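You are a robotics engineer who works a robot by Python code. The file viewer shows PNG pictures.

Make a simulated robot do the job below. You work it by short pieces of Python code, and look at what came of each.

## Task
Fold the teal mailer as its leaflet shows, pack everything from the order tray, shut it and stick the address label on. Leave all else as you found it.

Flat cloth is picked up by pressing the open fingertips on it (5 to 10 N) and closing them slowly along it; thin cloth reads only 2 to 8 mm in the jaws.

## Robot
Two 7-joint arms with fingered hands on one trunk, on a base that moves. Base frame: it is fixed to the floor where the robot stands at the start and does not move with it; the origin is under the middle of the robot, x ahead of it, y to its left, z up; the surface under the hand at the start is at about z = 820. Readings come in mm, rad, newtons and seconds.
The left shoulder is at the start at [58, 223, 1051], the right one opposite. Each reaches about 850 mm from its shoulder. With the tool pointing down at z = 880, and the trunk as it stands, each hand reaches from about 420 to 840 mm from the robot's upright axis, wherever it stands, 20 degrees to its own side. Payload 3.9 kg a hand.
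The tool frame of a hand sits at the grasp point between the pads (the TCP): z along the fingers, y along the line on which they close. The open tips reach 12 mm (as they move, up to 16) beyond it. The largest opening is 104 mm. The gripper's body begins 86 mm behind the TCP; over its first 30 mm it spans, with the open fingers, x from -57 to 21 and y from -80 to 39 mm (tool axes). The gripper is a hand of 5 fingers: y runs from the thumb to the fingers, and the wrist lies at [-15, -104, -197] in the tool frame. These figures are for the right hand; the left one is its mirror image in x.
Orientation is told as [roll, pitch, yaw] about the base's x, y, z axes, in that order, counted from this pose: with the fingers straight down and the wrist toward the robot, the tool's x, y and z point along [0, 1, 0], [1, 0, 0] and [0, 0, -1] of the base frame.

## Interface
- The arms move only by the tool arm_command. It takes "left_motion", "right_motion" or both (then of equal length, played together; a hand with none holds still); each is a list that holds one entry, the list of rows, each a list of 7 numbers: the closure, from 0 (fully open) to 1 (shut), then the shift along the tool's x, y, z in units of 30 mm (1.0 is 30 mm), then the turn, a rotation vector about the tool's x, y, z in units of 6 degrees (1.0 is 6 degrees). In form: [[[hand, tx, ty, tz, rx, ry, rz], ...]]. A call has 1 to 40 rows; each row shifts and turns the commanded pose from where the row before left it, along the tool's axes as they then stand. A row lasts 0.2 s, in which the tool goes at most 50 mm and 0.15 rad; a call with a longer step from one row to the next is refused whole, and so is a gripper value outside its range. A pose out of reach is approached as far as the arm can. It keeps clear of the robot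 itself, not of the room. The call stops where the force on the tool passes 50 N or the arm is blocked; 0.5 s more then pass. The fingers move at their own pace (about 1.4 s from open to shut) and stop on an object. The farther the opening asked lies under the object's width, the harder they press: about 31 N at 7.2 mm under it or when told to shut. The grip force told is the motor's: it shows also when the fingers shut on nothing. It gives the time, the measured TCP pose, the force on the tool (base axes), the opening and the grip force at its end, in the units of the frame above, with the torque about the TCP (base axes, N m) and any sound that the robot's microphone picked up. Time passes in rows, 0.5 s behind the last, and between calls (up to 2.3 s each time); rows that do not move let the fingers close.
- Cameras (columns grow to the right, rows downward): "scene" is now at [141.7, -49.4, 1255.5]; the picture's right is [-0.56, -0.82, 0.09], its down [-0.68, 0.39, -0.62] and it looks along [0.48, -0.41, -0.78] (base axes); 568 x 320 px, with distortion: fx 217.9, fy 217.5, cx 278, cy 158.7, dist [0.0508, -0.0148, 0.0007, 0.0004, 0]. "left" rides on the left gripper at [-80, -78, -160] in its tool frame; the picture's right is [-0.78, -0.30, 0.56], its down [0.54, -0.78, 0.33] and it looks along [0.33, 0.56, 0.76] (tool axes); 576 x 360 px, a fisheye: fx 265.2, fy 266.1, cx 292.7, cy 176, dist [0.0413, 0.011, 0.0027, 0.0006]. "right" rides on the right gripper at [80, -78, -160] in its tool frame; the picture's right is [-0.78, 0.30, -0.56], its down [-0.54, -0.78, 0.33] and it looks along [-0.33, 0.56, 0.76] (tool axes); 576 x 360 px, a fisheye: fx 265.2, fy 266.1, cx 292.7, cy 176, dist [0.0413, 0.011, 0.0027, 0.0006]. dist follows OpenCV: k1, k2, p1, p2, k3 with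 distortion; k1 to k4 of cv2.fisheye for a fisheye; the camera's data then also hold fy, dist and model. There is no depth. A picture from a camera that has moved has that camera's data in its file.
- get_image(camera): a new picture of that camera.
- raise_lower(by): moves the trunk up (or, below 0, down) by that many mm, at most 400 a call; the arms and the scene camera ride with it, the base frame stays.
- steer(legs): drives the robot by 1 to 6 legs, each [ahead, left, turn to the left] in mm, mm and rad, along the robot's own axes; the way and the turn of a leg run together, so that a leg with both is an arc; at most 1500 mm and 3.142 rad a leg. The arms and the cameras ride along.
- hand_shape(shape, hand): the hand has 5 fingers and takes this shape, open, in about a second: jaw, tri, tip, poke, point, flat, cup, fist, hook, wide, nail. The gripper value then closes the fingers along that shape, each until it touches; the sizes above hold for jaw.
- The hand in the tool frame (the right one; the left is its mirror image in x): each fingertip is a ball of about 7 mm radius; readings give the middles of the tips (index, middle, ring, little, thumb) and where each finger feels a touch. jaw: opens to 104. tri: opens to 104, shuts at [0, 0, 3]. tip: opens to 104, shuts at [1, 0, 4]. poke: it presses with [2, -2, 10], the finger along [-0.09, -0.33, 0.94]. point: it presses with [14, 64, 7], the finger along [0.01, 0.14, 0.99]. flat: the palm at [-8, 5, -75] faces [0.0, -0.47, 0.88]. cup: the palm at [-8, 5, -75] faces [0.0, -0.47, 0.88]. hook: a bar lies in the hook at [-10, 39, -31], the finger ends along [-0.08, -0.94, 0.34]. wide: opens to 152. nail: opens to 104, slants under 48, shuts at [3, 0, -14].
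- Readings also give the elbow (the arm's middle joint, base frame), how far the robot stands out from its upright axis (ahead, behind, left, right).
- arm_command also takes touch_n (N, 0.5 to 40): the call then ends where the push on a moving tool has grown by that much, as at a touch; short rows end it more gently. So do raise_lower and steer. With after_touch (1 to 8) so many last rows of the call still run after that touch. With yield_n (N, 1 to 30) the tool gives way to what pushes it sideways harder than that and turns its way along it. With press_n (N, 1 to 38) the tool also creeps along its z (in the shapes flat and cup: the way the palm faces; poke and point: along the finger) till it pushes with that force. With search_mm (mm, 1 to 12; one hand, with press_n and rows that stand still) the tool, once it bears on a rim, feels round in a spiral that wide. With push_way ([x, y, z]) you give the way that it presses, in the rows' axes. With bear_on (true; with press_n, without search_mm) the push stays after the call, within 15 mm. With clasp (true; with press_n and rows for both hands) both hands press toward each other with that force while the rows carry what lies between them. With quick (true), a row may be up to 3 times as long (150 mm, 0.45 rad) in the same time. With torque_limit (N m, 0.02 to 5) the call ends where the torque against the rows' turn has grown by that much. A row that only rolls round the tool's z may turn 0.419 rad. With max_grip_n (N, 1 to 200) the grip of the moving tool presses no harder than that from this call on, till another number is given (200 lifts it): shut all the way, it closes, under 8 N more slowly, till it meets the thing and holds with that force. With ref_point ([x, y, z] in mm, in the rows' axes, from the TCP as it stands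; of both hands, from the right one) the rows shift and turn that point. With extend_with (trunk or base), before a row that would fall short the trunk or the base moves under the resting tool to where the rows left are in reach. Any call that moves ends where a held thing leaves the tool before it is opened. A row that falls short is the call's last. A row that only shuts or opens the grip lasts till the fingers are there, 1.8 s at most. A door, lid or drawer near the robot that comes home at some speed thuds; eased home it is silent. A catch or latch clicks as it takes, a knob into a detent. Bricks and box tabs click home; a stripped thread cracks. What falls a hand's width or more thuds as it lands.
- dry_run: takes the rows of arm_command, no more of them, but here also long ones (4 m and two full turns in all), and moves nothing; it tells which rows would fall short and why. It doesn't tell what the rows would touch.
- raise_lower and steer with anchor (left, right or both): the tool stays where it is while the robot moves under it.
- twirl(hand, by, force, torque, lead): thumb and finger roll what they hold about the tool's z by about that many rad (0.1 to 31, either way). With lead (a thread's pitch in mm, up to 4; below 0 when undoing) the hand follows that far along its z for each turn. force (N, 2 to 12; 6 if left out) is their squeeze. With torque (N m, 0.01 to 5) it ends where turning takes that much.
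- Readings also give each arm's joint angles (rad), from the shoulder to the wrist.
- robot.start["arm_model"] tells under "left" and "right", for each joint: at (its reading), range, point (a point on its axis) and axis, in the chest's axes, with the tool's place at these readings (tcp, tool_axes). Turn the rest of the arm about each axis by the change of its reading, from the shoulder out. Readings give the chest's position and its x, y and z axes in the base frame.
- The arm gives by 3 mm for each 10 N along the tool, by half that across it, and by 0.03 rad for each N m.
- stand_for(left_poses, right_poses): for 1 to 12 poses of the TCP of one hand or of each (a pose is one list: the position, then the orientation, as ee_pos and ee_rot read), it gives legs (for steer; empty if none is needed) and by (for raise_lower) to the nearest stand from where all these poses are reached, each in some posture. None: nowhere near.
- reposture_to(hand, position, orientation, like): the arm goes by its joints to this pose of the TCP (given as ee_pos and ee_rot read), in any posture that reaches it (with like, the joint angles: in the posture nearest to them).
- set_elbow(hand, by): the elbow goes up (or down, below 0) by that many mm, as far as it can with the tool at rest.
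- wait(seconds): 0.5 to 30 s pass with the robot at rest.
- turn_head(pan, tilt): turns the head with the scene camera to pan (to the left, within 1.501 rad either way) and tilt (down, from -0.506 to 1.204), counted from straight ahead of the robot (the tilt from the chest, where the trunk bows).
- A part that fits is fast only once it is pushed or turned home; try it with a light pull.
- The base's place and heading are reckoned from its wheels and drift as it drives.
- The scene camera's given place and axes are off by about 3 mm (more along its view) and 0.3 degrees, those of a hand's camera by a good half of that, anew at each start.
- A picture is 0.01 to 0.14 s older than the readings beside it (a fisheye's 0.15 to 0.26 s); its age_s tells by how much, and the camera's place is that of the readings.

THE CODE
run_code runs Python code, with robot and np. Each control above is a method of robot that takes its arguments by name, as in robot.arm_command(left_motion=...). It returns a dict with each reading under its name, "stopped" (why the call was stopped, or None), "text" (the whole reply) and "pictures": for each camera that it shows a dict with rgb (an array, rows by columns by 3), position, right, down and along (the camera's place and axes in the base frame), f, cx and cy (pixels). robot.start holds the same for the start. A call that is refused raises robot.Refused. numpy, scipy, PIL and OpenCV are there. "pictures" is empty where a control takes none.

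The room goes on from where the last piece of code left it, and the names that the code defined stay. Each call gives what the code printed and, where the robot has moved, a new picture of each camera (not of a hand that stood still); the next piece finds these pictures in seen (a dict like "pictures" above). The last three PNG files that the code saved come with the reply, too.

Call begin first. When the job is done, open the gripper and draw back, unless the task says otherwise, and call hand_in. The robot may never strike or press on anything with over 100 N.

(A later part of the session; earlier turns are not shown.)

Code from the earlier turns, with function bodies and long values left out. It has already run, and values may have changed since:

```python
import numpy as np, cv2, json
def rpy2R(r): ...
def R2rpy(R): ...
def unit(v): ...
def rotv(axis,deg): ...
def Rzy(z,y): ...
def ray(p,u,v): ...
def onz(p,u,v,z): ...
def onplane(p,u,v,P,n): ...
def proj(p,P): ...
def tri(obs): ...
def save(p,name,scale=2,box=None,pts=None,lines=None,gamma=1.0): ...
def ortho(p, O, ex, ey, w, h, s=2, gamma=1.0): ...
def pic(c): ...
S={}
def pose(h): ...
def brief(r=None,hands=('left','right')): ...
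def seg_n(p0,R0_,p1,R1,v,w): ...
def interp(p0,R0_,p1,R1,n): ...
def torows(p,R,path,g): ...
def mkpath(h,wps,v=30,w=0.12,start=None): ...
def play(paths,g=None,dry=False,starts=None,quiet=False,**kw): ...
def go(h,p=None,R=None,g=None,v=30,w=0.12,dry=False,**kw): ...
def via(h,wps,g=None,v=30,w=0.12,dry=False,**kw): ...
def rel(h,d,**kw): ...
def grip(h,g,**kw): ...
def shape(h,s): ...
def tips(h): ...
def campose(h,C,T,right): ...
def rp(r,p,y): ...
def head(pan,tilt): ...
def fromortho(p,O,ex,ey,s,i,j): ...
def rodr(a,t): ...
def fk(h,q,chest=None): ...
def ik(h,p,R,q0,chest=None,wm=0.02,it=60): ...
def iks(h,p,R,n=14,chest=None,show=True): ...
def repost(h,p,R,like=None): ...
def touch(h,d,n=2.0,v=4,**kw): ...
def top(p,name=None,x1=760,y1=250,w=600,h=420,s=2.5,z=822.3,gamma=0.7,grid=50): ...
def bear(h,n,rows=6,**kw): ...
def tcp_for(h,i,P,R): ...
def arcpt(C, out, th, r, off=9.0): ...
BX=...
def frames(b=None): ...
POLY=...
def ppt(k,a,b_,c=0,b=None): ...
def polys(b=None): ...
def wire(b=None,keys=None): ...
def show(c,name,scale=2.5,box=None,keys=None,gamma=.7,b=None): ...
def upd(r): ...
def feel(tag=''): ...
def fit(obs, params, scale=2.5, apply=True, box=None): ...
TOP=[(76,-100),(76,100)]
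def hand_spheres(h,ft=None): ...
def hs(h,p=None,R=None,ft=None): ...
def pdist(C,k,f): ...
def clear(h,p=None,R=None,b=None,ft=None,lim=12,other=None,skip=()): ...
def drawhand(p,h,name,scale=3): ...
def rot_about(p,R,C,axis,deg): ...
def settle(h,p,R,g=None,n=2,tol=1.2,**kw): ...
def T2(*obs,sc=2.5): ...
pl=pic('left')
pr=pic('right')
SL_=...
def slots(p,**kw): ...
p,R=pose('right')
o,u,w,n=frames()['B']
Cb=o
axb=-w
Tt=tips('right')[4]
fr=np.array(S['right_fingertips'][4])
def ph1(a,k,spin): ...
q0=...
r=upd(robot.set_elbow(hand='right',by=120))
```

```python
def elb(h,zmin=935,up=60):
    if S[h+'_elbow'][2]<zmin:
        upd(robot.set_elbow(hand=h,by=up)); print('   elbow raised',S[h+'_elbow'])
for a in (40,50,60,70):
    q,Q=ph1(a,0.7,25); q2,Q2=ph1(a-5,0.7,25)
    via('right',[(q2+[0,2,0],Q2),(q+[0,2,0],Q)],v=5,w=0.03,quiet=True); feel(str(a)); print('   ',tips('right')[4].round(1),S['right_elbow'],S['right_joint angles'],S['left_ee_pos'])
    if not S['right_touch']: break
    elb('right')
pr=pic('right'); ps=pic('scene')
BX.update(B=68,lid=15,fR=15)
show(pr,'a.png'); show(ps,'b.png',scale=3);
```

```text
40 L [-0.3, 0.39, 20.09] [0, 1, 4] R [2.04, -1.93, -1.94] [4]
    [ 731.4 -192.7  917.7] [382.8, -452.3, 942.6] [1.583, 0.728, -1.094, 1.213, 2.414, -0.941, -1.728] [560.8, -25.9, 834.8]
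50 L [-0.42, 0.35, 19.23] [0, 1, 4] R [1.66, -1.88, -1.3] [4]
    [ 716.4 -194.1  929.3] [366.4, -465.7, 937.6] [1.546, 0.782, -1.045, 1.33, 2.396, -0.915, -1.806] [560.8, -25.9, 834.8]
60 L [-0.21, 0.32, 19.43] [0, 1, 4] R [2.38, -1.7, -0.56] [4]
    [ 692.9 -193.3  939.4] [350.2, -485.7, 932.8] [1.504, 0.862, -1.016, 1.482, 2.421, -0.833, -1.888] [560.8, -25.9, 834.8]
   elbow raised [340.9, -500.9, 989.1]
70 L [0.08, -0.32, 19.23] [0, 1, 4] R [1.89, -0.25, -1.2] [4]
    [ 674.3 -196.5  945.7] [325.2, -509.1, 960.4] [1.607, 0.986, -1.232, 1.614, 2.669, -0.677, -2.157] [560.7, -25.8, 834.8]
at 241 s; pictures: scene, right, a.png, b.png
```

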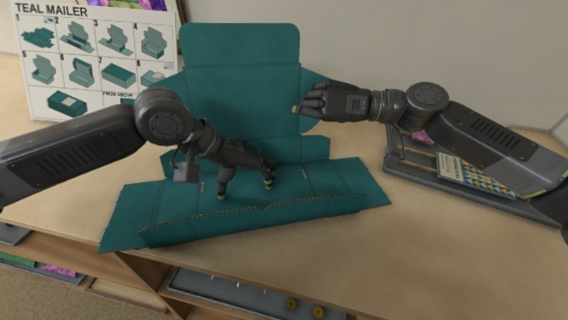

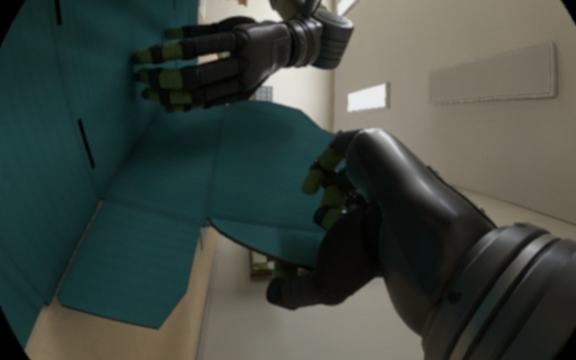

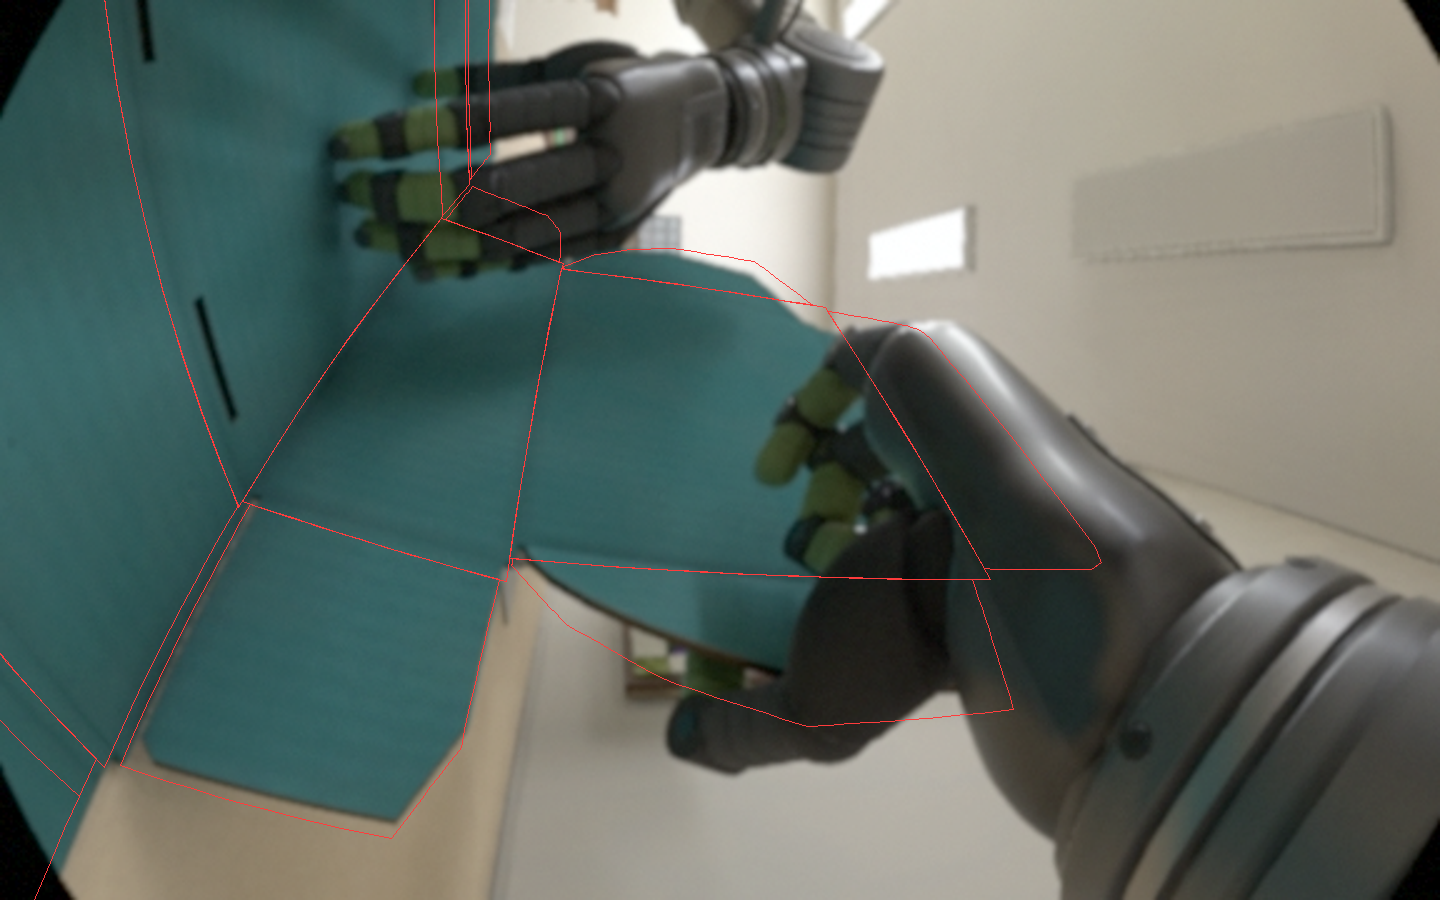

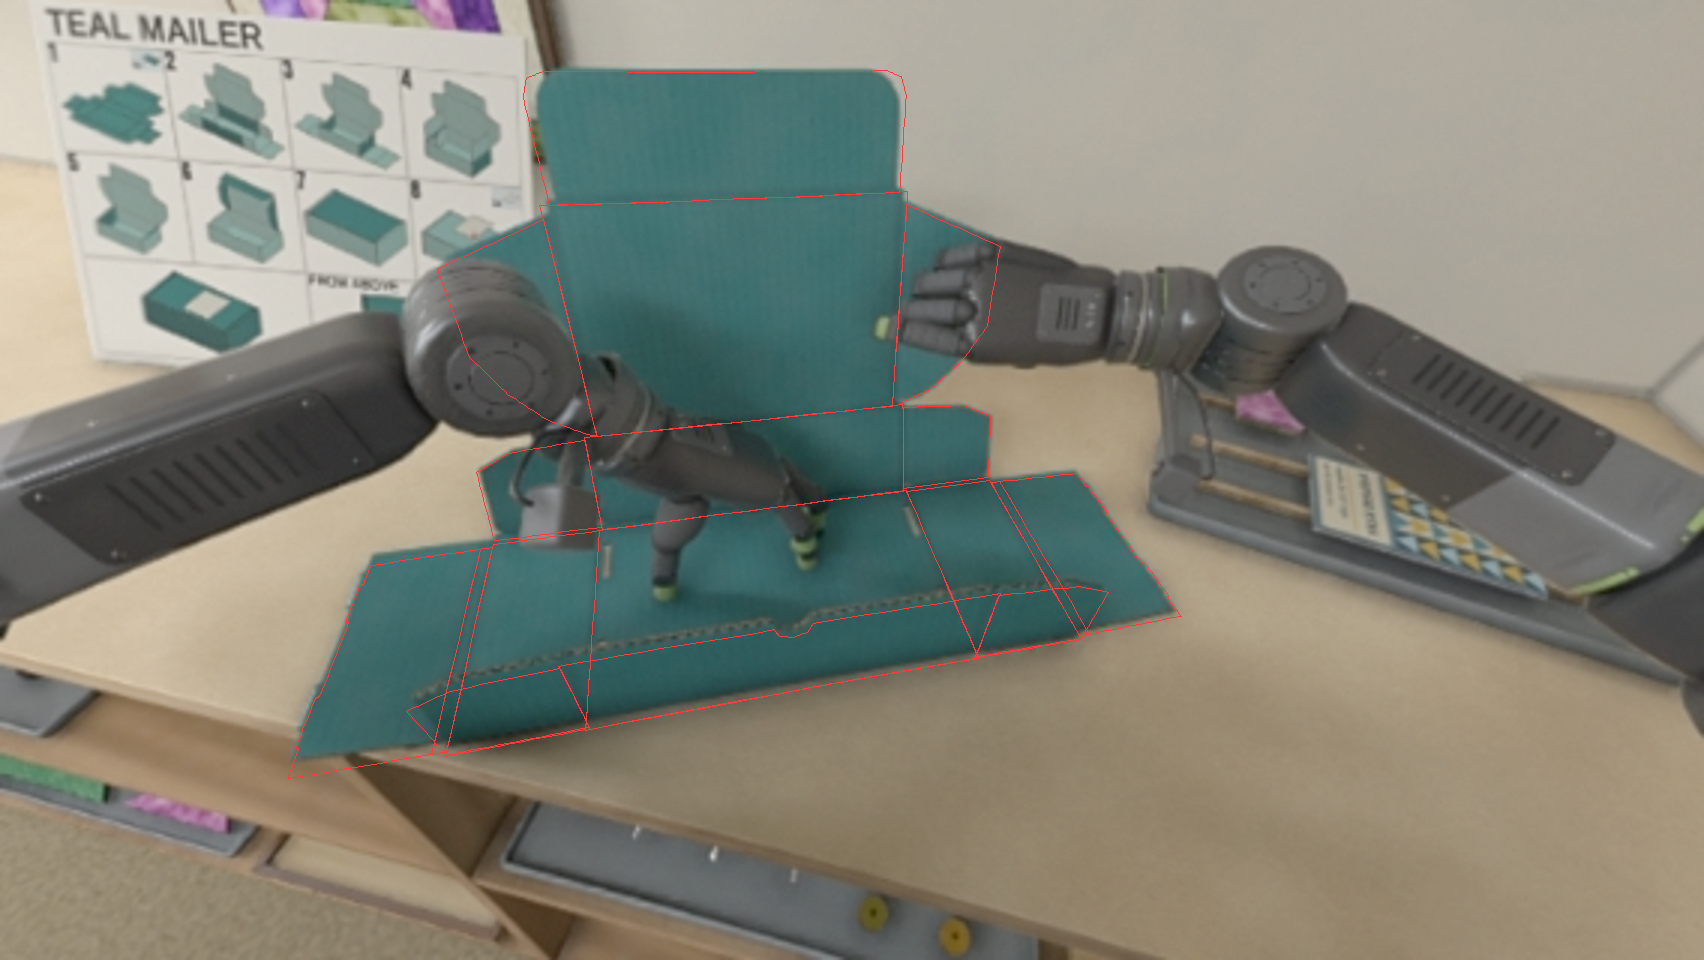

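```python
def ph1b(a):
    q,Q=ph1(a,0.7,25); return q+[0,4,0],Q
via('right',[ph1b(76),ph1b(83)],v=5,w=0.03,quiet=True); feel('83'); print(S['right_elbow'])
for a in (70,58,50,42,35):
    via('right',[ph1b(a)],v=6,w=0.04,quiet=True); feel(str(a))
    if not S['right_touch']: break
p_,R_=pose('right')
go('right',p_+[0,-50,0],R_,v=8); print(S['right_elbow'])
pr=pic('right'); ps=pic('scene')
BX.update(B=48,lid=2,fR=3,F=90,yaw=3.5,x=556)
show(pr,'a.png'); show(ps,'b.png',scale=3);
```

```text
83 L [-0.49, 0.08, 19.21] [0, 1, 4] R [1.99, -1.62, -0.79] [4]
[297.8, -519.8, 916.4]
70 L [-0.02, -0.22, 19.3] [0, 1, 4] R [1.23, -1.28, -0.72] [4]
58 L [-0.21, 0.35, 19.6] [0, 1, 4] R [0.72, -1.65, 0.15] [4]
50 L [0.1, 0.2, 19.25] [0, 1, 4] R [0.51, -1.37, -0.84] [4]
42 L [0.13, -0.09, 19.41] [0, 1, 4] R [0.01, -1.65, -0.2] [4]
35 L [0.02, -0.06, 18.83] [0, 1, 4] R [-0.67, -2.2, -0.4] [4]
  | left_still pressing with: 20
  | left_touch: [[-5.7, 50.4, 11.4], [7.2, 52.1, 10.7], -, -, [-3.5, -58.5, 10.6]]
  | right joints allow a turn about the tool's z of: [1.396, -1.571]
right [746.1, -206.0, 914.9] rpy [-36.7, -32.5, 99.1] F [0.5, 0.0, 0.4] w 45.7 g 0.1
[374.8, -461.7, 944.2]
at 255 s; pictures: scene, right, a.png, b.png
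```

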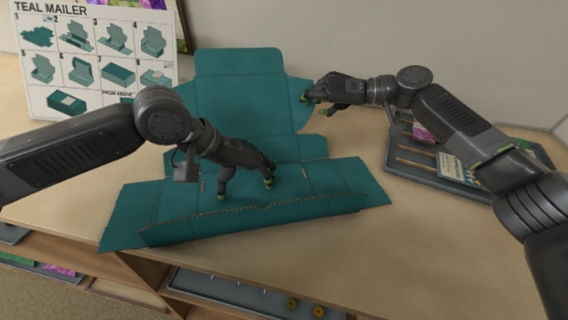

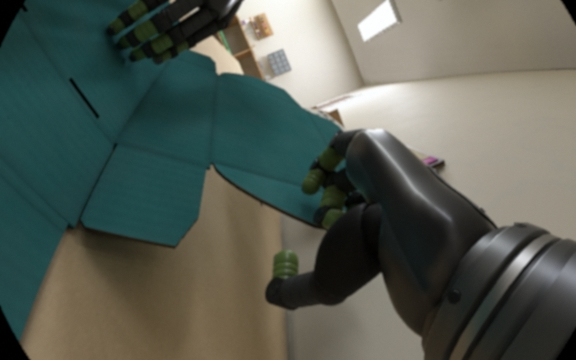

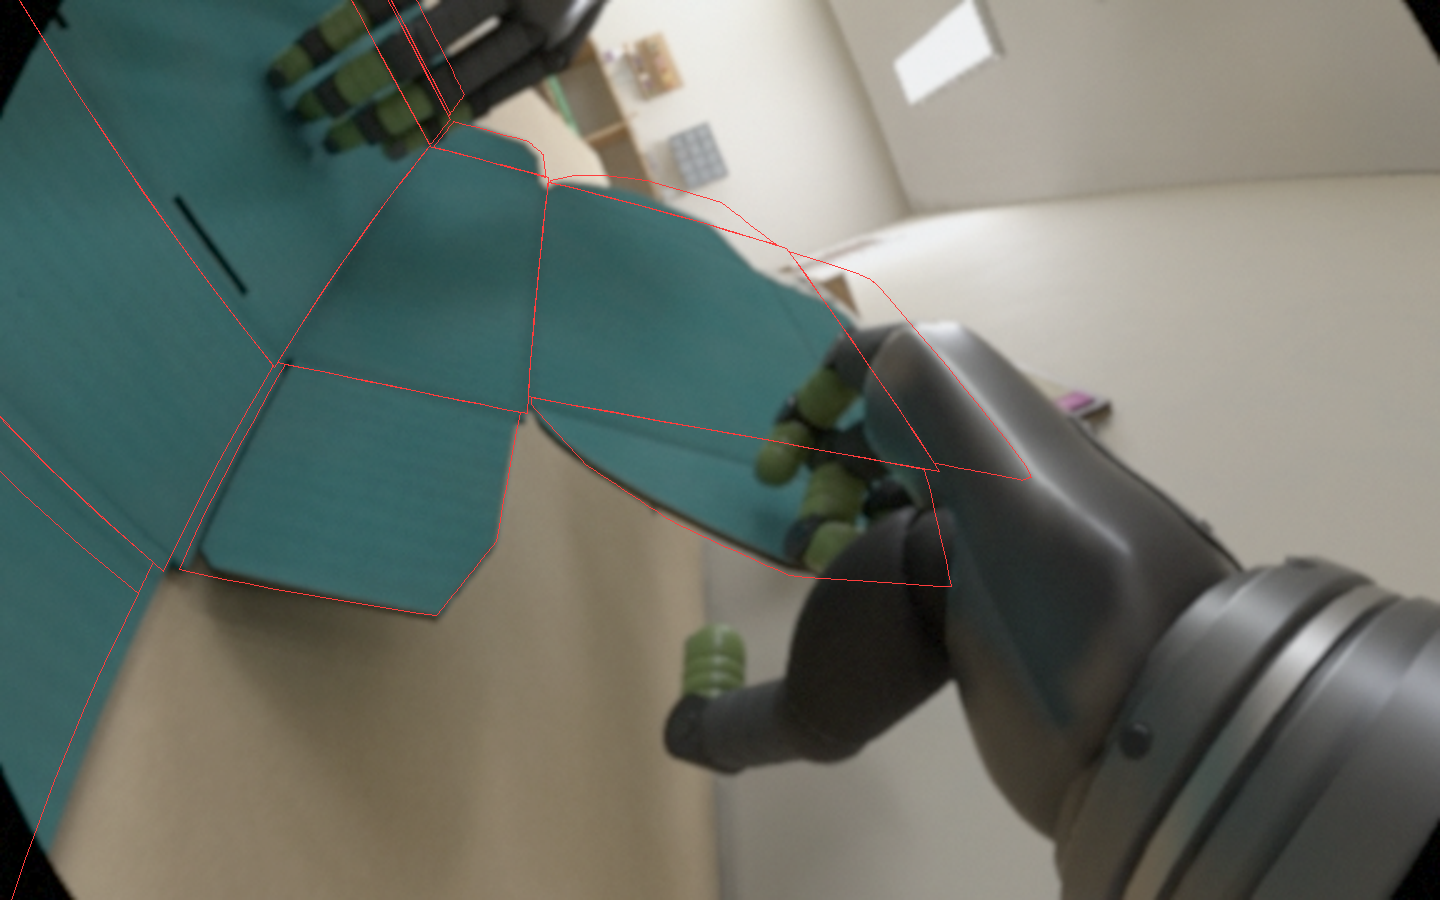

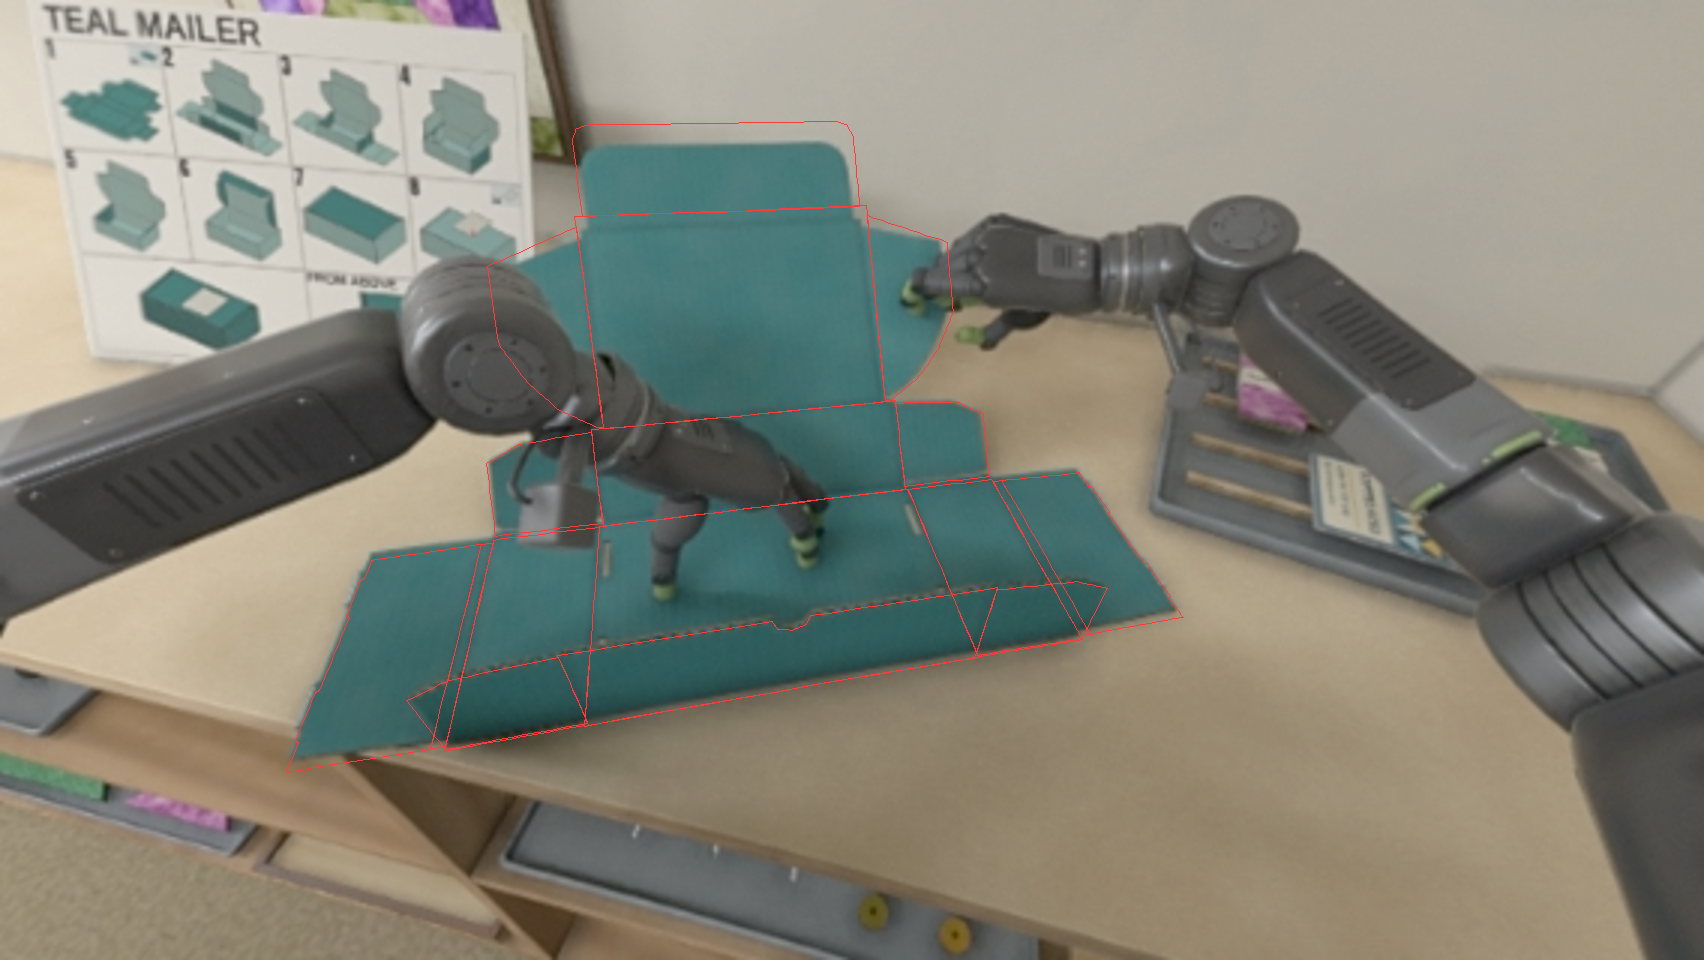

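```python
go('right',pose('right')[0]+[-25,-70,15],None,v=12,quiet=True)
shape('right','jaw'); print(S['right_fingertips'],S['right_elbow'])
BX.update(B=48,lid=-4,fR=11,eBR=2)
FJ=np.array(S['right_fingertips'])
def mind(h,p,R,b,ft,excl=('tip',),keys=None):
    C,r,n=hs(h,p,R,ft); f=frames(b); m=np.array([not x.startswith(excl) for x in n]); best=1e9
    for k in (keys or POLY): best=min(best,(pdist(C[m],k,f)-r[m]-1).min())
    return min(best,(C[:,2]-r-821).min())
def ph2(th,yaw,slope,roll,s=42,lat=8):
    b=dict(BX,B=th,lid=6,fR=13)
    # tool z: horizontal direction yaw (deg from +x), sloping down; tool y behind; roll about z
    z=np.array([np.cos(np.radians(yaw))*np.cos(np.radians(slope)),np.sin(np.radians(yaw))*np.cos(np.radians(slope)),-np.sin(np.radians(slope))])
    Q=Rzy(z,[np.sin(np.radians(yaw)),-np.cos(np.radians(yaw)),0]); Q=rotv(z,roll)@Q
    o,u,w,n=frames(b)['fR']; P=o+lat*u+s*w
    p=P-Q@FJ[1]; dd=[(p+Q@FJ[i]-o)@n for i in range(4)]; p=p+n*(-8-max(dd))
    return p,Q,b,int(np.argmax(dd))
import itertools
sh=fk('right',S['right_joint angles'])[2][1]
for th in (50,70,90,110,127):
    out=[]
    for yaw,slope,roll in itertools.product((55,65,75,85),(0,10,20,30,40),(-30,-15,0,15,30,45)):
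        p,Q,b,i=ph2(th,yaw,slope,roll); wr=p+Q@[-15,-144,-235]
        out.append((round(mind('right',p,Q,b,FJ,excl=('tip','f0','f1','f2'),keys=['fR','eBR','lid','eFR','iR']),1),yaw,slope,roll,i,round(np.linalg.norm(wr-sh)),round(wr[2])))
    out.sort(reverse=True); print(th,out[:7])
```

```text
[[5.8, 57.8, 3.0], [-11.1, 53.0, 4.4], [-28.2, 50.6, 1.8], [-42.8, 46.7, -13.9], [1.6, -59.3, 1.5]] [349.3, -487.7, 952.1]
50 [(np.float64(15.9), 65, 30, -30, 0, 354, 937), (np.float64(15.4), 75, 30, -15, 0, 369, 979), (np.float64(15.3), 85, 20, -30, 0, 456, 890), (np.float64(14.7), 75, 20, -15, 0, 374, 937), (np.float64(13.6), 85, 20, -15, 0, 421, 936), (np.float64(13.3), 85, 20, 0, 0, 402, 986), (np.float64(12.9), 75, 30, -30, 0, 397, 936)]
70 [(np.float64(13.1), 85, 10, -15, 0, 389, 919), (np.float64(12.8), 65, 20, -30, 0, 322, 917), (np.float64(12.3), 75, 20, -30, 0, 367, 917), (np.float64(10.4), 75, 10, -15, 0, 341, 919), (np.float64(9.8), 75, 20, -15, 0, 334, 962), (np.float64(9.2), 85, 20, -30, 0, 417, 916), (np.float64(8.6), 85, 20, -15, 0, 382, 962)]
90 [(np.float64(10.4), 75, 10, -30, 0, 336, 881), (np.float64(9.0), 85, 10, -30, 0, 384, 881), (np.float64(7.6), 75, 20, -30, 0, 324, 926), (np.float64(6.0), 85, 10, -15, 1, 349, 928), (np.float64(5.8), 85, 0, -15, 1, 357, 885), (np.float64(5.4), 75, 0, -15, 3, 314, 885), (np.float64(5.3), 75, 10, -15, 3, 303, 928)]
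110 [(np.float64(4.8), 85, 0, 0, 3, 318, 937), (np.float64(3.8), 85, 30, 15, 3, 318, 1101), (np.float64(3.4), 85, 10, 0, 3, 310, 978), (np.float64(3.3), 85, 20, 15, 3, 317, 1068), (np.float64(3.1), 85, 10, 15, 3, 319, 1031), (np.float64(3.0), 65, 10, -30, 3, 266, 878), (np.float64(2.8), 85, 20, 30, 3, 348, 1115)]
127 [(np.float64(7.2), 85, 40, -15, 2, 276, 1032), (np.float64(6.8), 85, 40, 0, 3, 270, 1074), (np.float64(6.6), 85, 30, -15, 3, 282, 994), (np.float64(6.5), 85, 20, -15, 3, 292, 955), (np.float64(6.3), 85, 40, 45, 3, 364, 1188), (np.float64(6.0), 85, 10, -15, 3, 303, 914), (np.float64(5.9), 85, 40, -30, 2, 303, 993)]
at 258 s; pictures: scene, right
```

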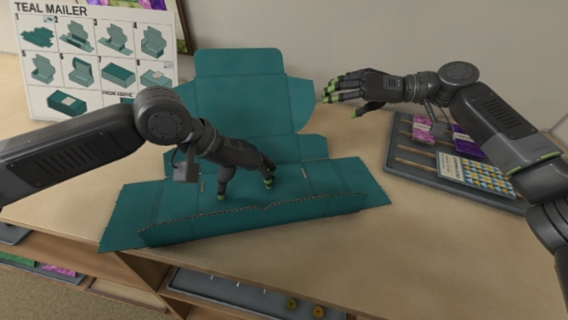

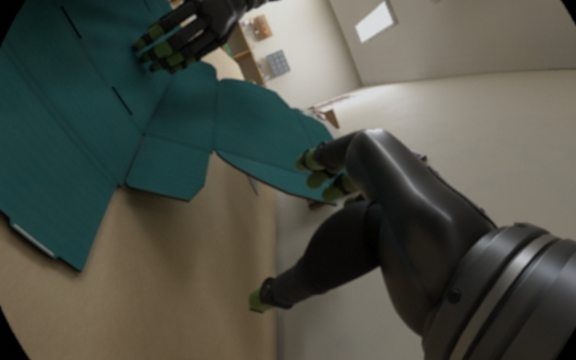

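```python
shape('right','flat')
for g in (0,0.2,0.4):
    grip('right',g,quiet=True); print(g,S['right_fingertips'])
grip('right',0.2,quiet=True); FF=np.array(S['right_fingertips'])
AX=unit([0,.75,.66]); PN=unit([0,-.66,.75])
Rh=np.array([np.cross(AX,PN),AX,PN]).T
def flatR(yaw,slope,roll):
    # hand axis heads along yaw, sloping down; palm faces the robot side; roll>0 turns the palm upward
    a=np.array([np.cos(np.radians(yaw))*np.cos(np.radians(slope)),np.sin(np.radians(yaw))*np.cos(np.radians(slope)),-np.sin(np.radians(slope))])
    pn=np.array([-np.sin(np.radians(yaw)),np.cos(np.radians(yaw)),0]); pn=rotv(a,roll)@pn
    return np.array([np.cross(a,pn),a,pn]).T@Rh.T
def ph2(th,yaw,slope,roll,s=25,Y=-100):
    b=dict(BX,B=th,lid=3,fR=11); Q=flatR(yaw,slope,roll)
    o,u,w,n=frames(b)['lid']; P=o+s*u+Y*w
    p=P-Q@FF[1]; dd=[(p+Q@FF[i]-o)@n for i in range(3)]; p=p+n*(-8-max(dd))
    return p,Q,b,int(np.argmax(dd))
for th in (48,60,75,90,110,127):
    out=[]
    for yaw,slope,roll in itertools.product((60,70,80,90,100),(10,20,30,40),(-30,-15,0,15,30,45)):
        p,Q,b,i=ph2(th,yaw,slope,roll); wr=p+Q@[-15,-144,-235]; D=np.linalg.norm(wr-sh)
        if D<605 and wr[2]>930: out.append((float(round(mind('right',p,Q,b,FF,excl=('tip0','tip1','tip2','f0','f1','f2'),keys=['fR','eBR','lid','B']),1)),yaw,slope,roll,i,round(D),round(wr[2])))
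    out.sort(reverse=True); print(th,out[:7])
```

```text
0 [[12.7, 95.9, -24.5], [-10.5, 105.1, -20.2], [-32.0, 98.5, -22.8], [-54.3, 72.6, -33.6], [40.8, 56.5, -47.1]]
0.2 [[12.7, 95.9, -24.5], [-10.5, 105.1, -20.2], [-32.0, 98.5, -22.8], [-54.3, 72.6, -33.6], [40.4, 57.2, -47.4]]
0.4 [[12.7, 95.9, -24.5], [-10.5, 105.1, -20.2], [-32.0, 98.5, -22.8], [-54.3, 72.6, -33.6], [40.4, 57.2, -47.4]]
48 [(12.1, 60, 40, 30, 2, 486, 1096), (10.3, 70, 40, -15, 0, 536, 1088), (9.7, 70, 40, 30, 2, 528, 1097), (8.6, 60, 40, -30, 0, 496, 1087), (8.0, 60, 30, 30, 0, 469, 1050), (7.9, 70, 30, -15, 0, 529, 1039), (7.8, 70, 40, -30, 0, 540, 1086)]
60 [(11.0, 60, 30, -30, 0, 470, 1057), (9.3, 60, 40, 15, 2, 476, 1110), (8.8, 80, 10, -30, 0, 577, 947), (8.7, 70, 30, -15, 0, 516, 1058), (8.4, 60, 30, 15, 0, 457, 1064), (7.9, 70, 40, 15, 2, 517, 1111), (7.3, 70, 20, -30, 0, 517, 1003)]
75 [(7.9, 60, 30, 0, 2, 440, 1077), (5.1, 60, 20, -30, 0, 440, 1021), (4.7, 60, 10, 15, 2, 427, 970), (4.3, 80, 10, -30, 0, 553, 965), (4.1, 60, 30, -30, 0, 448, 1074), (3.2, 80, 10, -15, 0, 547, 967), (2.9, 60, 20, 0, 0, 430, 1024)]
90 [(3.7, 60, 30, -15, 2, 418, 1083), (3.3, 60, 20, -15, 0, 407, 1031), (2.6, 70, 10, -30, 0, 470, 975), (1.8, 70, 30, -15, 0, 466, 1083), (1.7, 90, 20, 30, 2, 570, 1034), (1.6, 60, 10, 0, 2, 405, 976), (0.8, 90, 10, 45, 2, 577, 980)]
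110 [(5.2, 100, 40, 0, 2, 568, 1129), (3.8, 100, 30, 0, 2, 575, 1082), (2.8, 60, 10, -30, 0, 376, 973), (1.4, 60, 20, -30, 2, 377, 1029), (1.3, 80, 10, 30, 2, 493, 982), (1.2, 90, 10, 15, 2, 544, 979), (1.1, 100, 20, 15, 2, 585, 1033)]
127 [(9.6, 100, 40, -15, 2, 540, 1116), (7.6, 100, 40, -30, 1, 538, 1114), (4.8, 100, 40, 0, 2, 542, 1120), (4.8, 90, 40, -15, 2, 502, 1118), (3.7, 90, 30, -15, 2, 505, 1072), (2.8, 100, 30, 0, 2, 551, 1074), (2.2, 100, 20, 0, 2, 559, 1023)]
at 275 s; pictures: scene, right
```

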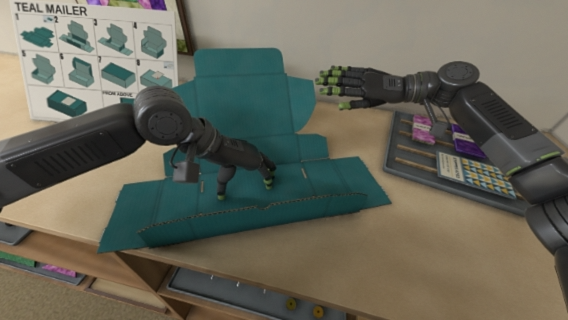

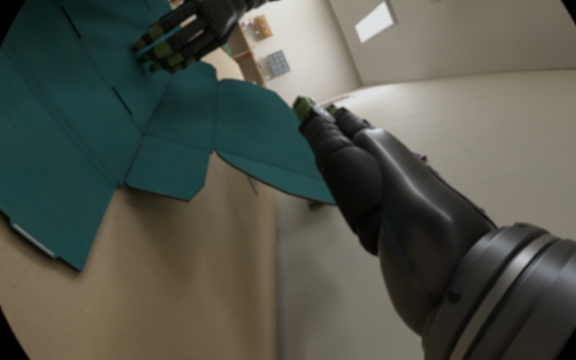

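```python
shape('right','jaw'); FJ=np.array(S['right_fingertips']); print(FJ.tolist())
def jawR(yaw,slope,roll):
    z=np.array([np.cos(np.radians(yaw))*np.cos(np.radians(slope)),np.sin(np.radians(yaw))*np.cos(np.radians(slope)),-np.sin(np.radians(slope))])
    return rotv(z,roll)@Rzy(z,[np.sin(np.radians(yaw)),-np.cos(np.radians(yaw)),0])
def ph2(th,s=42,lat=0,gap=0,lid=8,fR=14):
    yaw=np.interp(th,[48,90,127],[88,100,108]); slope=np.interp(th,[48,90,127],[22,20,30]); roll=np.interp(th,[48,90,127],[-5,-20,-25])
    b=dict(BX,B=th,lid=lid,fR=fR); Q=jawR(yaw,slope,roll)
    o,u,w,n=frames(b)['lid']; P=o+s*u+(-114.5-lat)*w
    p=P-Q@FJ[1]; dd=[(p+Q@FJ[i]-o)@n for i in range(3)]; p=p+n*(-8-gap-max(dd))
    return p,Q,b
q0=np.array([1.6,0.9,-1.3,1.5,1.5,-1,0.5])
for th in (48,60,75,90,105,118,127):
    p,Q,b=ph2(th); q0,e,m,pts=ik('right',p,Q,q0)
    print(th,p.round(),'ik',round(e),round(m,2),q0.round(1),'elbow',pts[3].round(),'wrist',pts[6].round(),'|',clear('right',p,Q,b,lim=14))
p,Q,b=ph2(48); iks('right',p+[10,-60,0],Q); print(S['right_joint angles'])
```

```text
[[5.4, 58.5, 3.2], [-9.9, 62.1, 4.1], [-28.4, 63.5, -0.9], [-44.7, 58.6, -20.3], [8.7, -52.2, 4.5]]
48 [ 673. -157.  907.] ik 0 0.81 [ 1.3  1.  -1.   1.7  1.8 -0.5  0.8] elbow [ 313. -506.  905.] wrist [ 598. -304.  945.] | lid:tip0 0,f0 1,tip1 12,f1 13 | fR:f0 -10,f1 -5,tip0 2,knuckle 5
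60 [ 653. -163.  921.] ik 0 0.8 [ 1.2  0.9 -0.7  1.7  1.9 -0.6  0.6] elbow [ 303. -502.  878.] wrist [ 589. -317.  952.] | lid:tip0 0,f0 3,tip1 11,f1 13 | fR:f0 -8,f1 -5,tip0 1,knuckle 1
75 [ 625. -172.  930.] ik 0 0.78 [ 1.   0.9 -0.5  1.7  1.9 -0.8  0.4] elbow [ 292. -490.  844.] wrist [ 576. -333.  954.] | lid:tip0 0,f0 5,tip1 9,f1 14 | fR:f0 -10,knuckle -7,f1 0,tip0 1
90 [ 595. -180.  931.] ik 0 0.77 [ 0.8  0.8 -0.2  1.7  2.  -1.   0.3] elbow [ 283. -469.  807.] wrist [ 561. -346.  948.] | lid:tip0 0,tip1 7,f0 7 | fR:knuckle -5,f0 0,tip0 0,f1 7
105 [ 563. -187.  927.] ik 0 0.7 [ 0.8  0.7 -0.1  1.8  1.9 -1.1  0.2] elbow [ 273. -467.  796.] wrist [ 540. -353.  952.] | lid:tip0 0,tip1 4,f0 9,tip2 11 | fR:tip0 0,knuckle 3,tip1 4,f0 7
118 [ 537. -193.  916.] ik 0 0.66 [ 0.7  0.7 -0.1  1.9  2.  -1.2  0.2] elbow [ 261. -468.  790.] wrist [ 524. -359.  949.] | eFR:tip4 2,thumb 4 | lid:tip0 0,tip1 2,tip2 7,f0 10 | fR:tip0 0,tip1 2,tip2 5,f0 9
127 [ 522. -197.  905.] ik 0 0.64 [ 0.7  0.8 -0.   1.9  2.  -1.2  0.1] elbow [ 252. -471.  788.] wrist [ 514. -362.  943.] | eFR:thumb 0,tip4 0 | lid:tip1 0,tip0 0,tip2 5,f0 11 | fR:tip1 0,tip0 1,tip2 2,f0 10
   [0.93, 0.49, -0.02, 1.59, 1.39, -1.22, 0.6] margin 0.79 elbow [328.0, -402.0, 782.0]
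   [1.39, 1.06, -1.09, 1.59, 2.19, -0.53, 0.41] margin 0.67 elbow [296.0, -524.0, 931.0]
   [0.93, 0.43, 0.05, 1.59, -1.82, 1.29, -2.56] margin 0.45 elbow [334.0, -384.0, 775.0]
   [2.22, 1.01, -2.26, 1.59, 0.39, 0.39, 2.55] margin 0.30 elbow [309.0, -516.0, 1057.0]
   [-0.73, 2.27, 0.54, 1.59, 0.88, 0.51, 2.2] margin 0.30 elbow [322.0, -492.0, 1103.0]
   [-0.68, 2.33, 0.43, 1.59, -2.13, -0.57, -1.03] margin 0.24 elbow [327.0, -480.0, 1119.0]
   [2.28, 0.98, -2.36, 1.59, -2.61, -0.42, -0.71] margin 0.20 elbow [312.0, -511.0, 1070.0]
   [2.3, -0.17, 2.4, 1.59, -0.98, -1.65, -1.01] margin 0.17 elbow [426.0, -205.0, 1133.0]
[1.574, 0.869, -1.011, 1.089, 2.464, -1.171, -1.74]
at 276 s; pictures: scene, right
```

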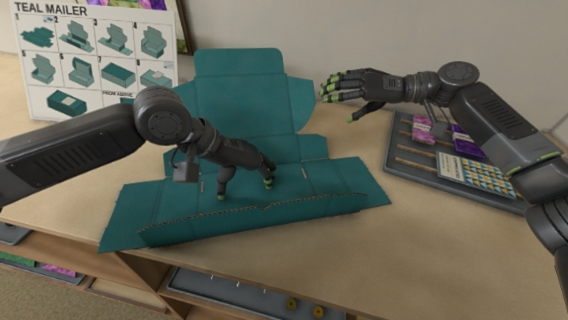

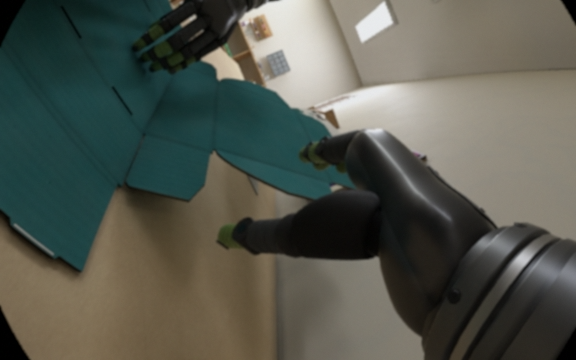

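```python
rel('left',[0,0,16],v=5,quiet=True)
r=upd(robot.raise_lower(by=90,anchor='both')); brief(r); print(S['chest position'],S['right_elbow'],S['left_elbow'])
def ph2x(th,x,gap=0,lid=8,fR=14):
    s,lat,yaw,slope,roll=x
    b=dict(BX,B=th,lid=lid,fR=fR); Q=jawR(yaw,slope,roll)
    o,u,w,n=frames(b)['lid']; P=o+s*u+(-114.5-lat)*w
    p=P-Q@FJ[1]; dd=[(p+Q@FJ[i]-o)@n for i in range(2)]; p=p+n*(-8-gap-max(dd))
    return p,Q,b
from scipy.optimize import minimize
sh=fk('right',S['right_joint angles'])[2][1]
X2={}
for th,nom in ((48,(30,0,95,20,0)),(70,(30,0,100,20,0)),(90,(30,0,105,20,0)),(110,(35,0,112,25,-10)),(127,(35,0,115,28,-15))):
    def cost(x):
        p,Q,b=ph2x(th,x); C,r,n=hs('right',p,Q,FJ); f=frames(b); c=0
        want=np.array([0 if k.startswith('tip') and k!='tip4' else 4 if k[0]=='f' else 14 for k in n])
        for k in ('fR','eBR','lid','eFR','B'):
            c+=(np.maximum(0,want-(pdist(C,k,f)-r-1))**2).sum()
        c+=(np.maximum(0,25-(C[:,2]-r-821))**2).sum()
        c+=max(0,np.linalg.norm(p+Q@[-15,-144,-235]-sh)-560)**2*.1
        return c+(((x-np.array(nom))/np.array([5,4,6,6,8]))**2).sum()
    s=minimize(cost,nom,method='Powell',options=dict(xtol=.5,ftol=.01)); X2[th]=s.x
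    p,Q,b=ph2x(th,s.x); q0,e,m,pts=ik('right',p,Q,[1.6,0.9,-1.3,1.5,1.5,-1,0.5])
    print(th,s.x.round(),p.round(),'ik',round(e),round(m,2),'elbow',pts[3].round(),'wrist',pts[6].round(),'|',clear('right',p,Q,b,lim=12))
```

```text
left [562.0, -25.3, 837.2] rpy [0.2, 0.2, -78.0] F [-0.1, -0.5, 0.7] w 89.3 g 0.0
right [723.7, -276.3, 929.4] rpy [-36.7, -32.4, 99.1] F [0.2, -0.2, -0.2] w 96.9 g 0.1
[56.5, -25.9, 1098.4] [343.1, -446.9, 1019.5] [387.6, 335.2, 1044.3]
48 [ 31.   7. 104.  12.  -4.] [ 671. -182.  899.] ik 0 0.75 elbow [ 314. -408.  910.] wrist [ 639. -348.  911.] | lid:tip0 0,tip1 12 | fR:tip0 -1,f0 3,tip1 11
70 [ 28.   4. 108.  12. -12.] [ 636. -187.  914.] ik 0 0.68 elbow [ 300. -416.  901.] wrist [ 620. -356.  918.] | lid:tip0 -1,tip1 8,f0 12 | fR:tip0 -2,f0 5,tip1 8
90 [ 29.   0. 117.  17.  -2.] [ 598. -192.  937.] ik 0 0.65 elbow [ 296. -454.  938.] wrist [ 604. -359.  965.] | B:tip2 9 | eBR:tip2 11,tip3 11 | lid:tip0 -2,tip1 0,tip2 6,f0 9 | fR:tip0 -2,tip1 0,tip2 5,f0 7
110 [ 35.   0. 112.  25. -10.] [ 554. -192.  929.] ik 0 0.63 elbow [ 246. -496.  941.] wrist [ 547. -357.  969.] | eBR:tip3 10 | lid:tip1 -2,tip0 -2,tip2 4,f0 8 | fR:tip1 -2,tip0 -1,tip2 0,f0 7
127 [ 37.   1. 116.  30.  -9.] [ 524. -198.  916.] ik 0 0.61 elbow [ 232. -514.  961.] wrist [ 526. -359.  970.] | eFR:tip4 10 | eBR:tip3 12 | lid:tip1 -2,tip0 2,tip2 5 | fR:tip2 -3,tip1 -2,tip0 2,tip3 7
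at 280 s; pictures: scene, right, left
```

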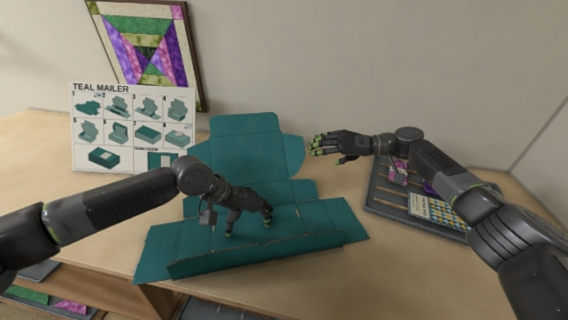

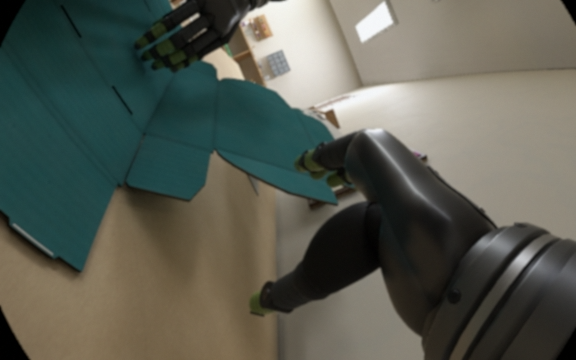

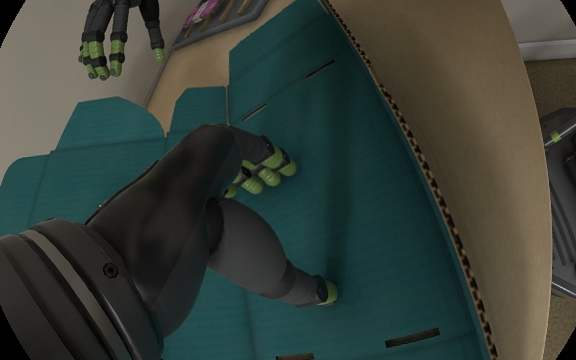

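```python
FJ=np.array(S['right_fingertips'])
TH=[48,70,90,110,127]; XX=np.array([(31,7,102,17,-3),(29,4,108,17,-8),(30,0,113,19,-5),(35,0,114,25,-8),(37,0,116,30,-8)],float)
def ph2(th,**kw): return ph2x(th,[np.interp(th,TH,XX[:,i]) for i in range(5)],**kw)
p,Q,b=ph2(48,gap=10,lid=-4,fR=11)
go('right',[690,-330,990],None,v=20,quiet=True)
go('right',[670,-320,980],Q); print(S['right_elbow'],S['right_joint angles'])
go('left',[543,-25,840],rp(0,0,-84),v=8,quiet=True)
touch('left',[0,0,-15],n=4,v=2,quiet=True); bear('left',22)
settle('right',p+[12,-75,10],Q,v=15); elb('right'); print(S['right_elbow'])
print(clear('right',p,Q,lim=15))
pr=show('right','a.png'); ps=show('scene','b.png',scale=4,box=(130,80,460,320))
```

```text
| right joints allow a turn about the tool's z of: [1.396, -0.524]
right [669.1, -318.8, 979.9] rpy [73.2, -2.8, 13.2] F [-0.2, 0.0, 0.3] w 96.9 g 0.1
[309.7, -480.1, 1011.5] [1.26, 0.833, -0.897, 0.834, 2.463, -1.253, -0.091]
  | left_mean force: [-1.3, 1.44, 18.13]
  | left_still pressing with: 22
  | left_touch: [-, [8.3, 50.6, 12.6], -, -, [-2.8, -58.3, 9.6]]
  | right_mean force: [0.18, -0.25, 0.04]
  | left joints allow a turn about the tool's z of: [2.443, -3.316]
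left [544.0, -26.9, 834.2] rpy [0.5, -1.2, -84.0] F [-2.8, 3.3, 23.8] w 88.2 g 0.0
[336.2, -430.2, 970.4]
lid:tip0 10 | fR:f0 5,tip0 10,knuckle 11
at 298 s; pictures: scene, right, left, a.png, b.png
```

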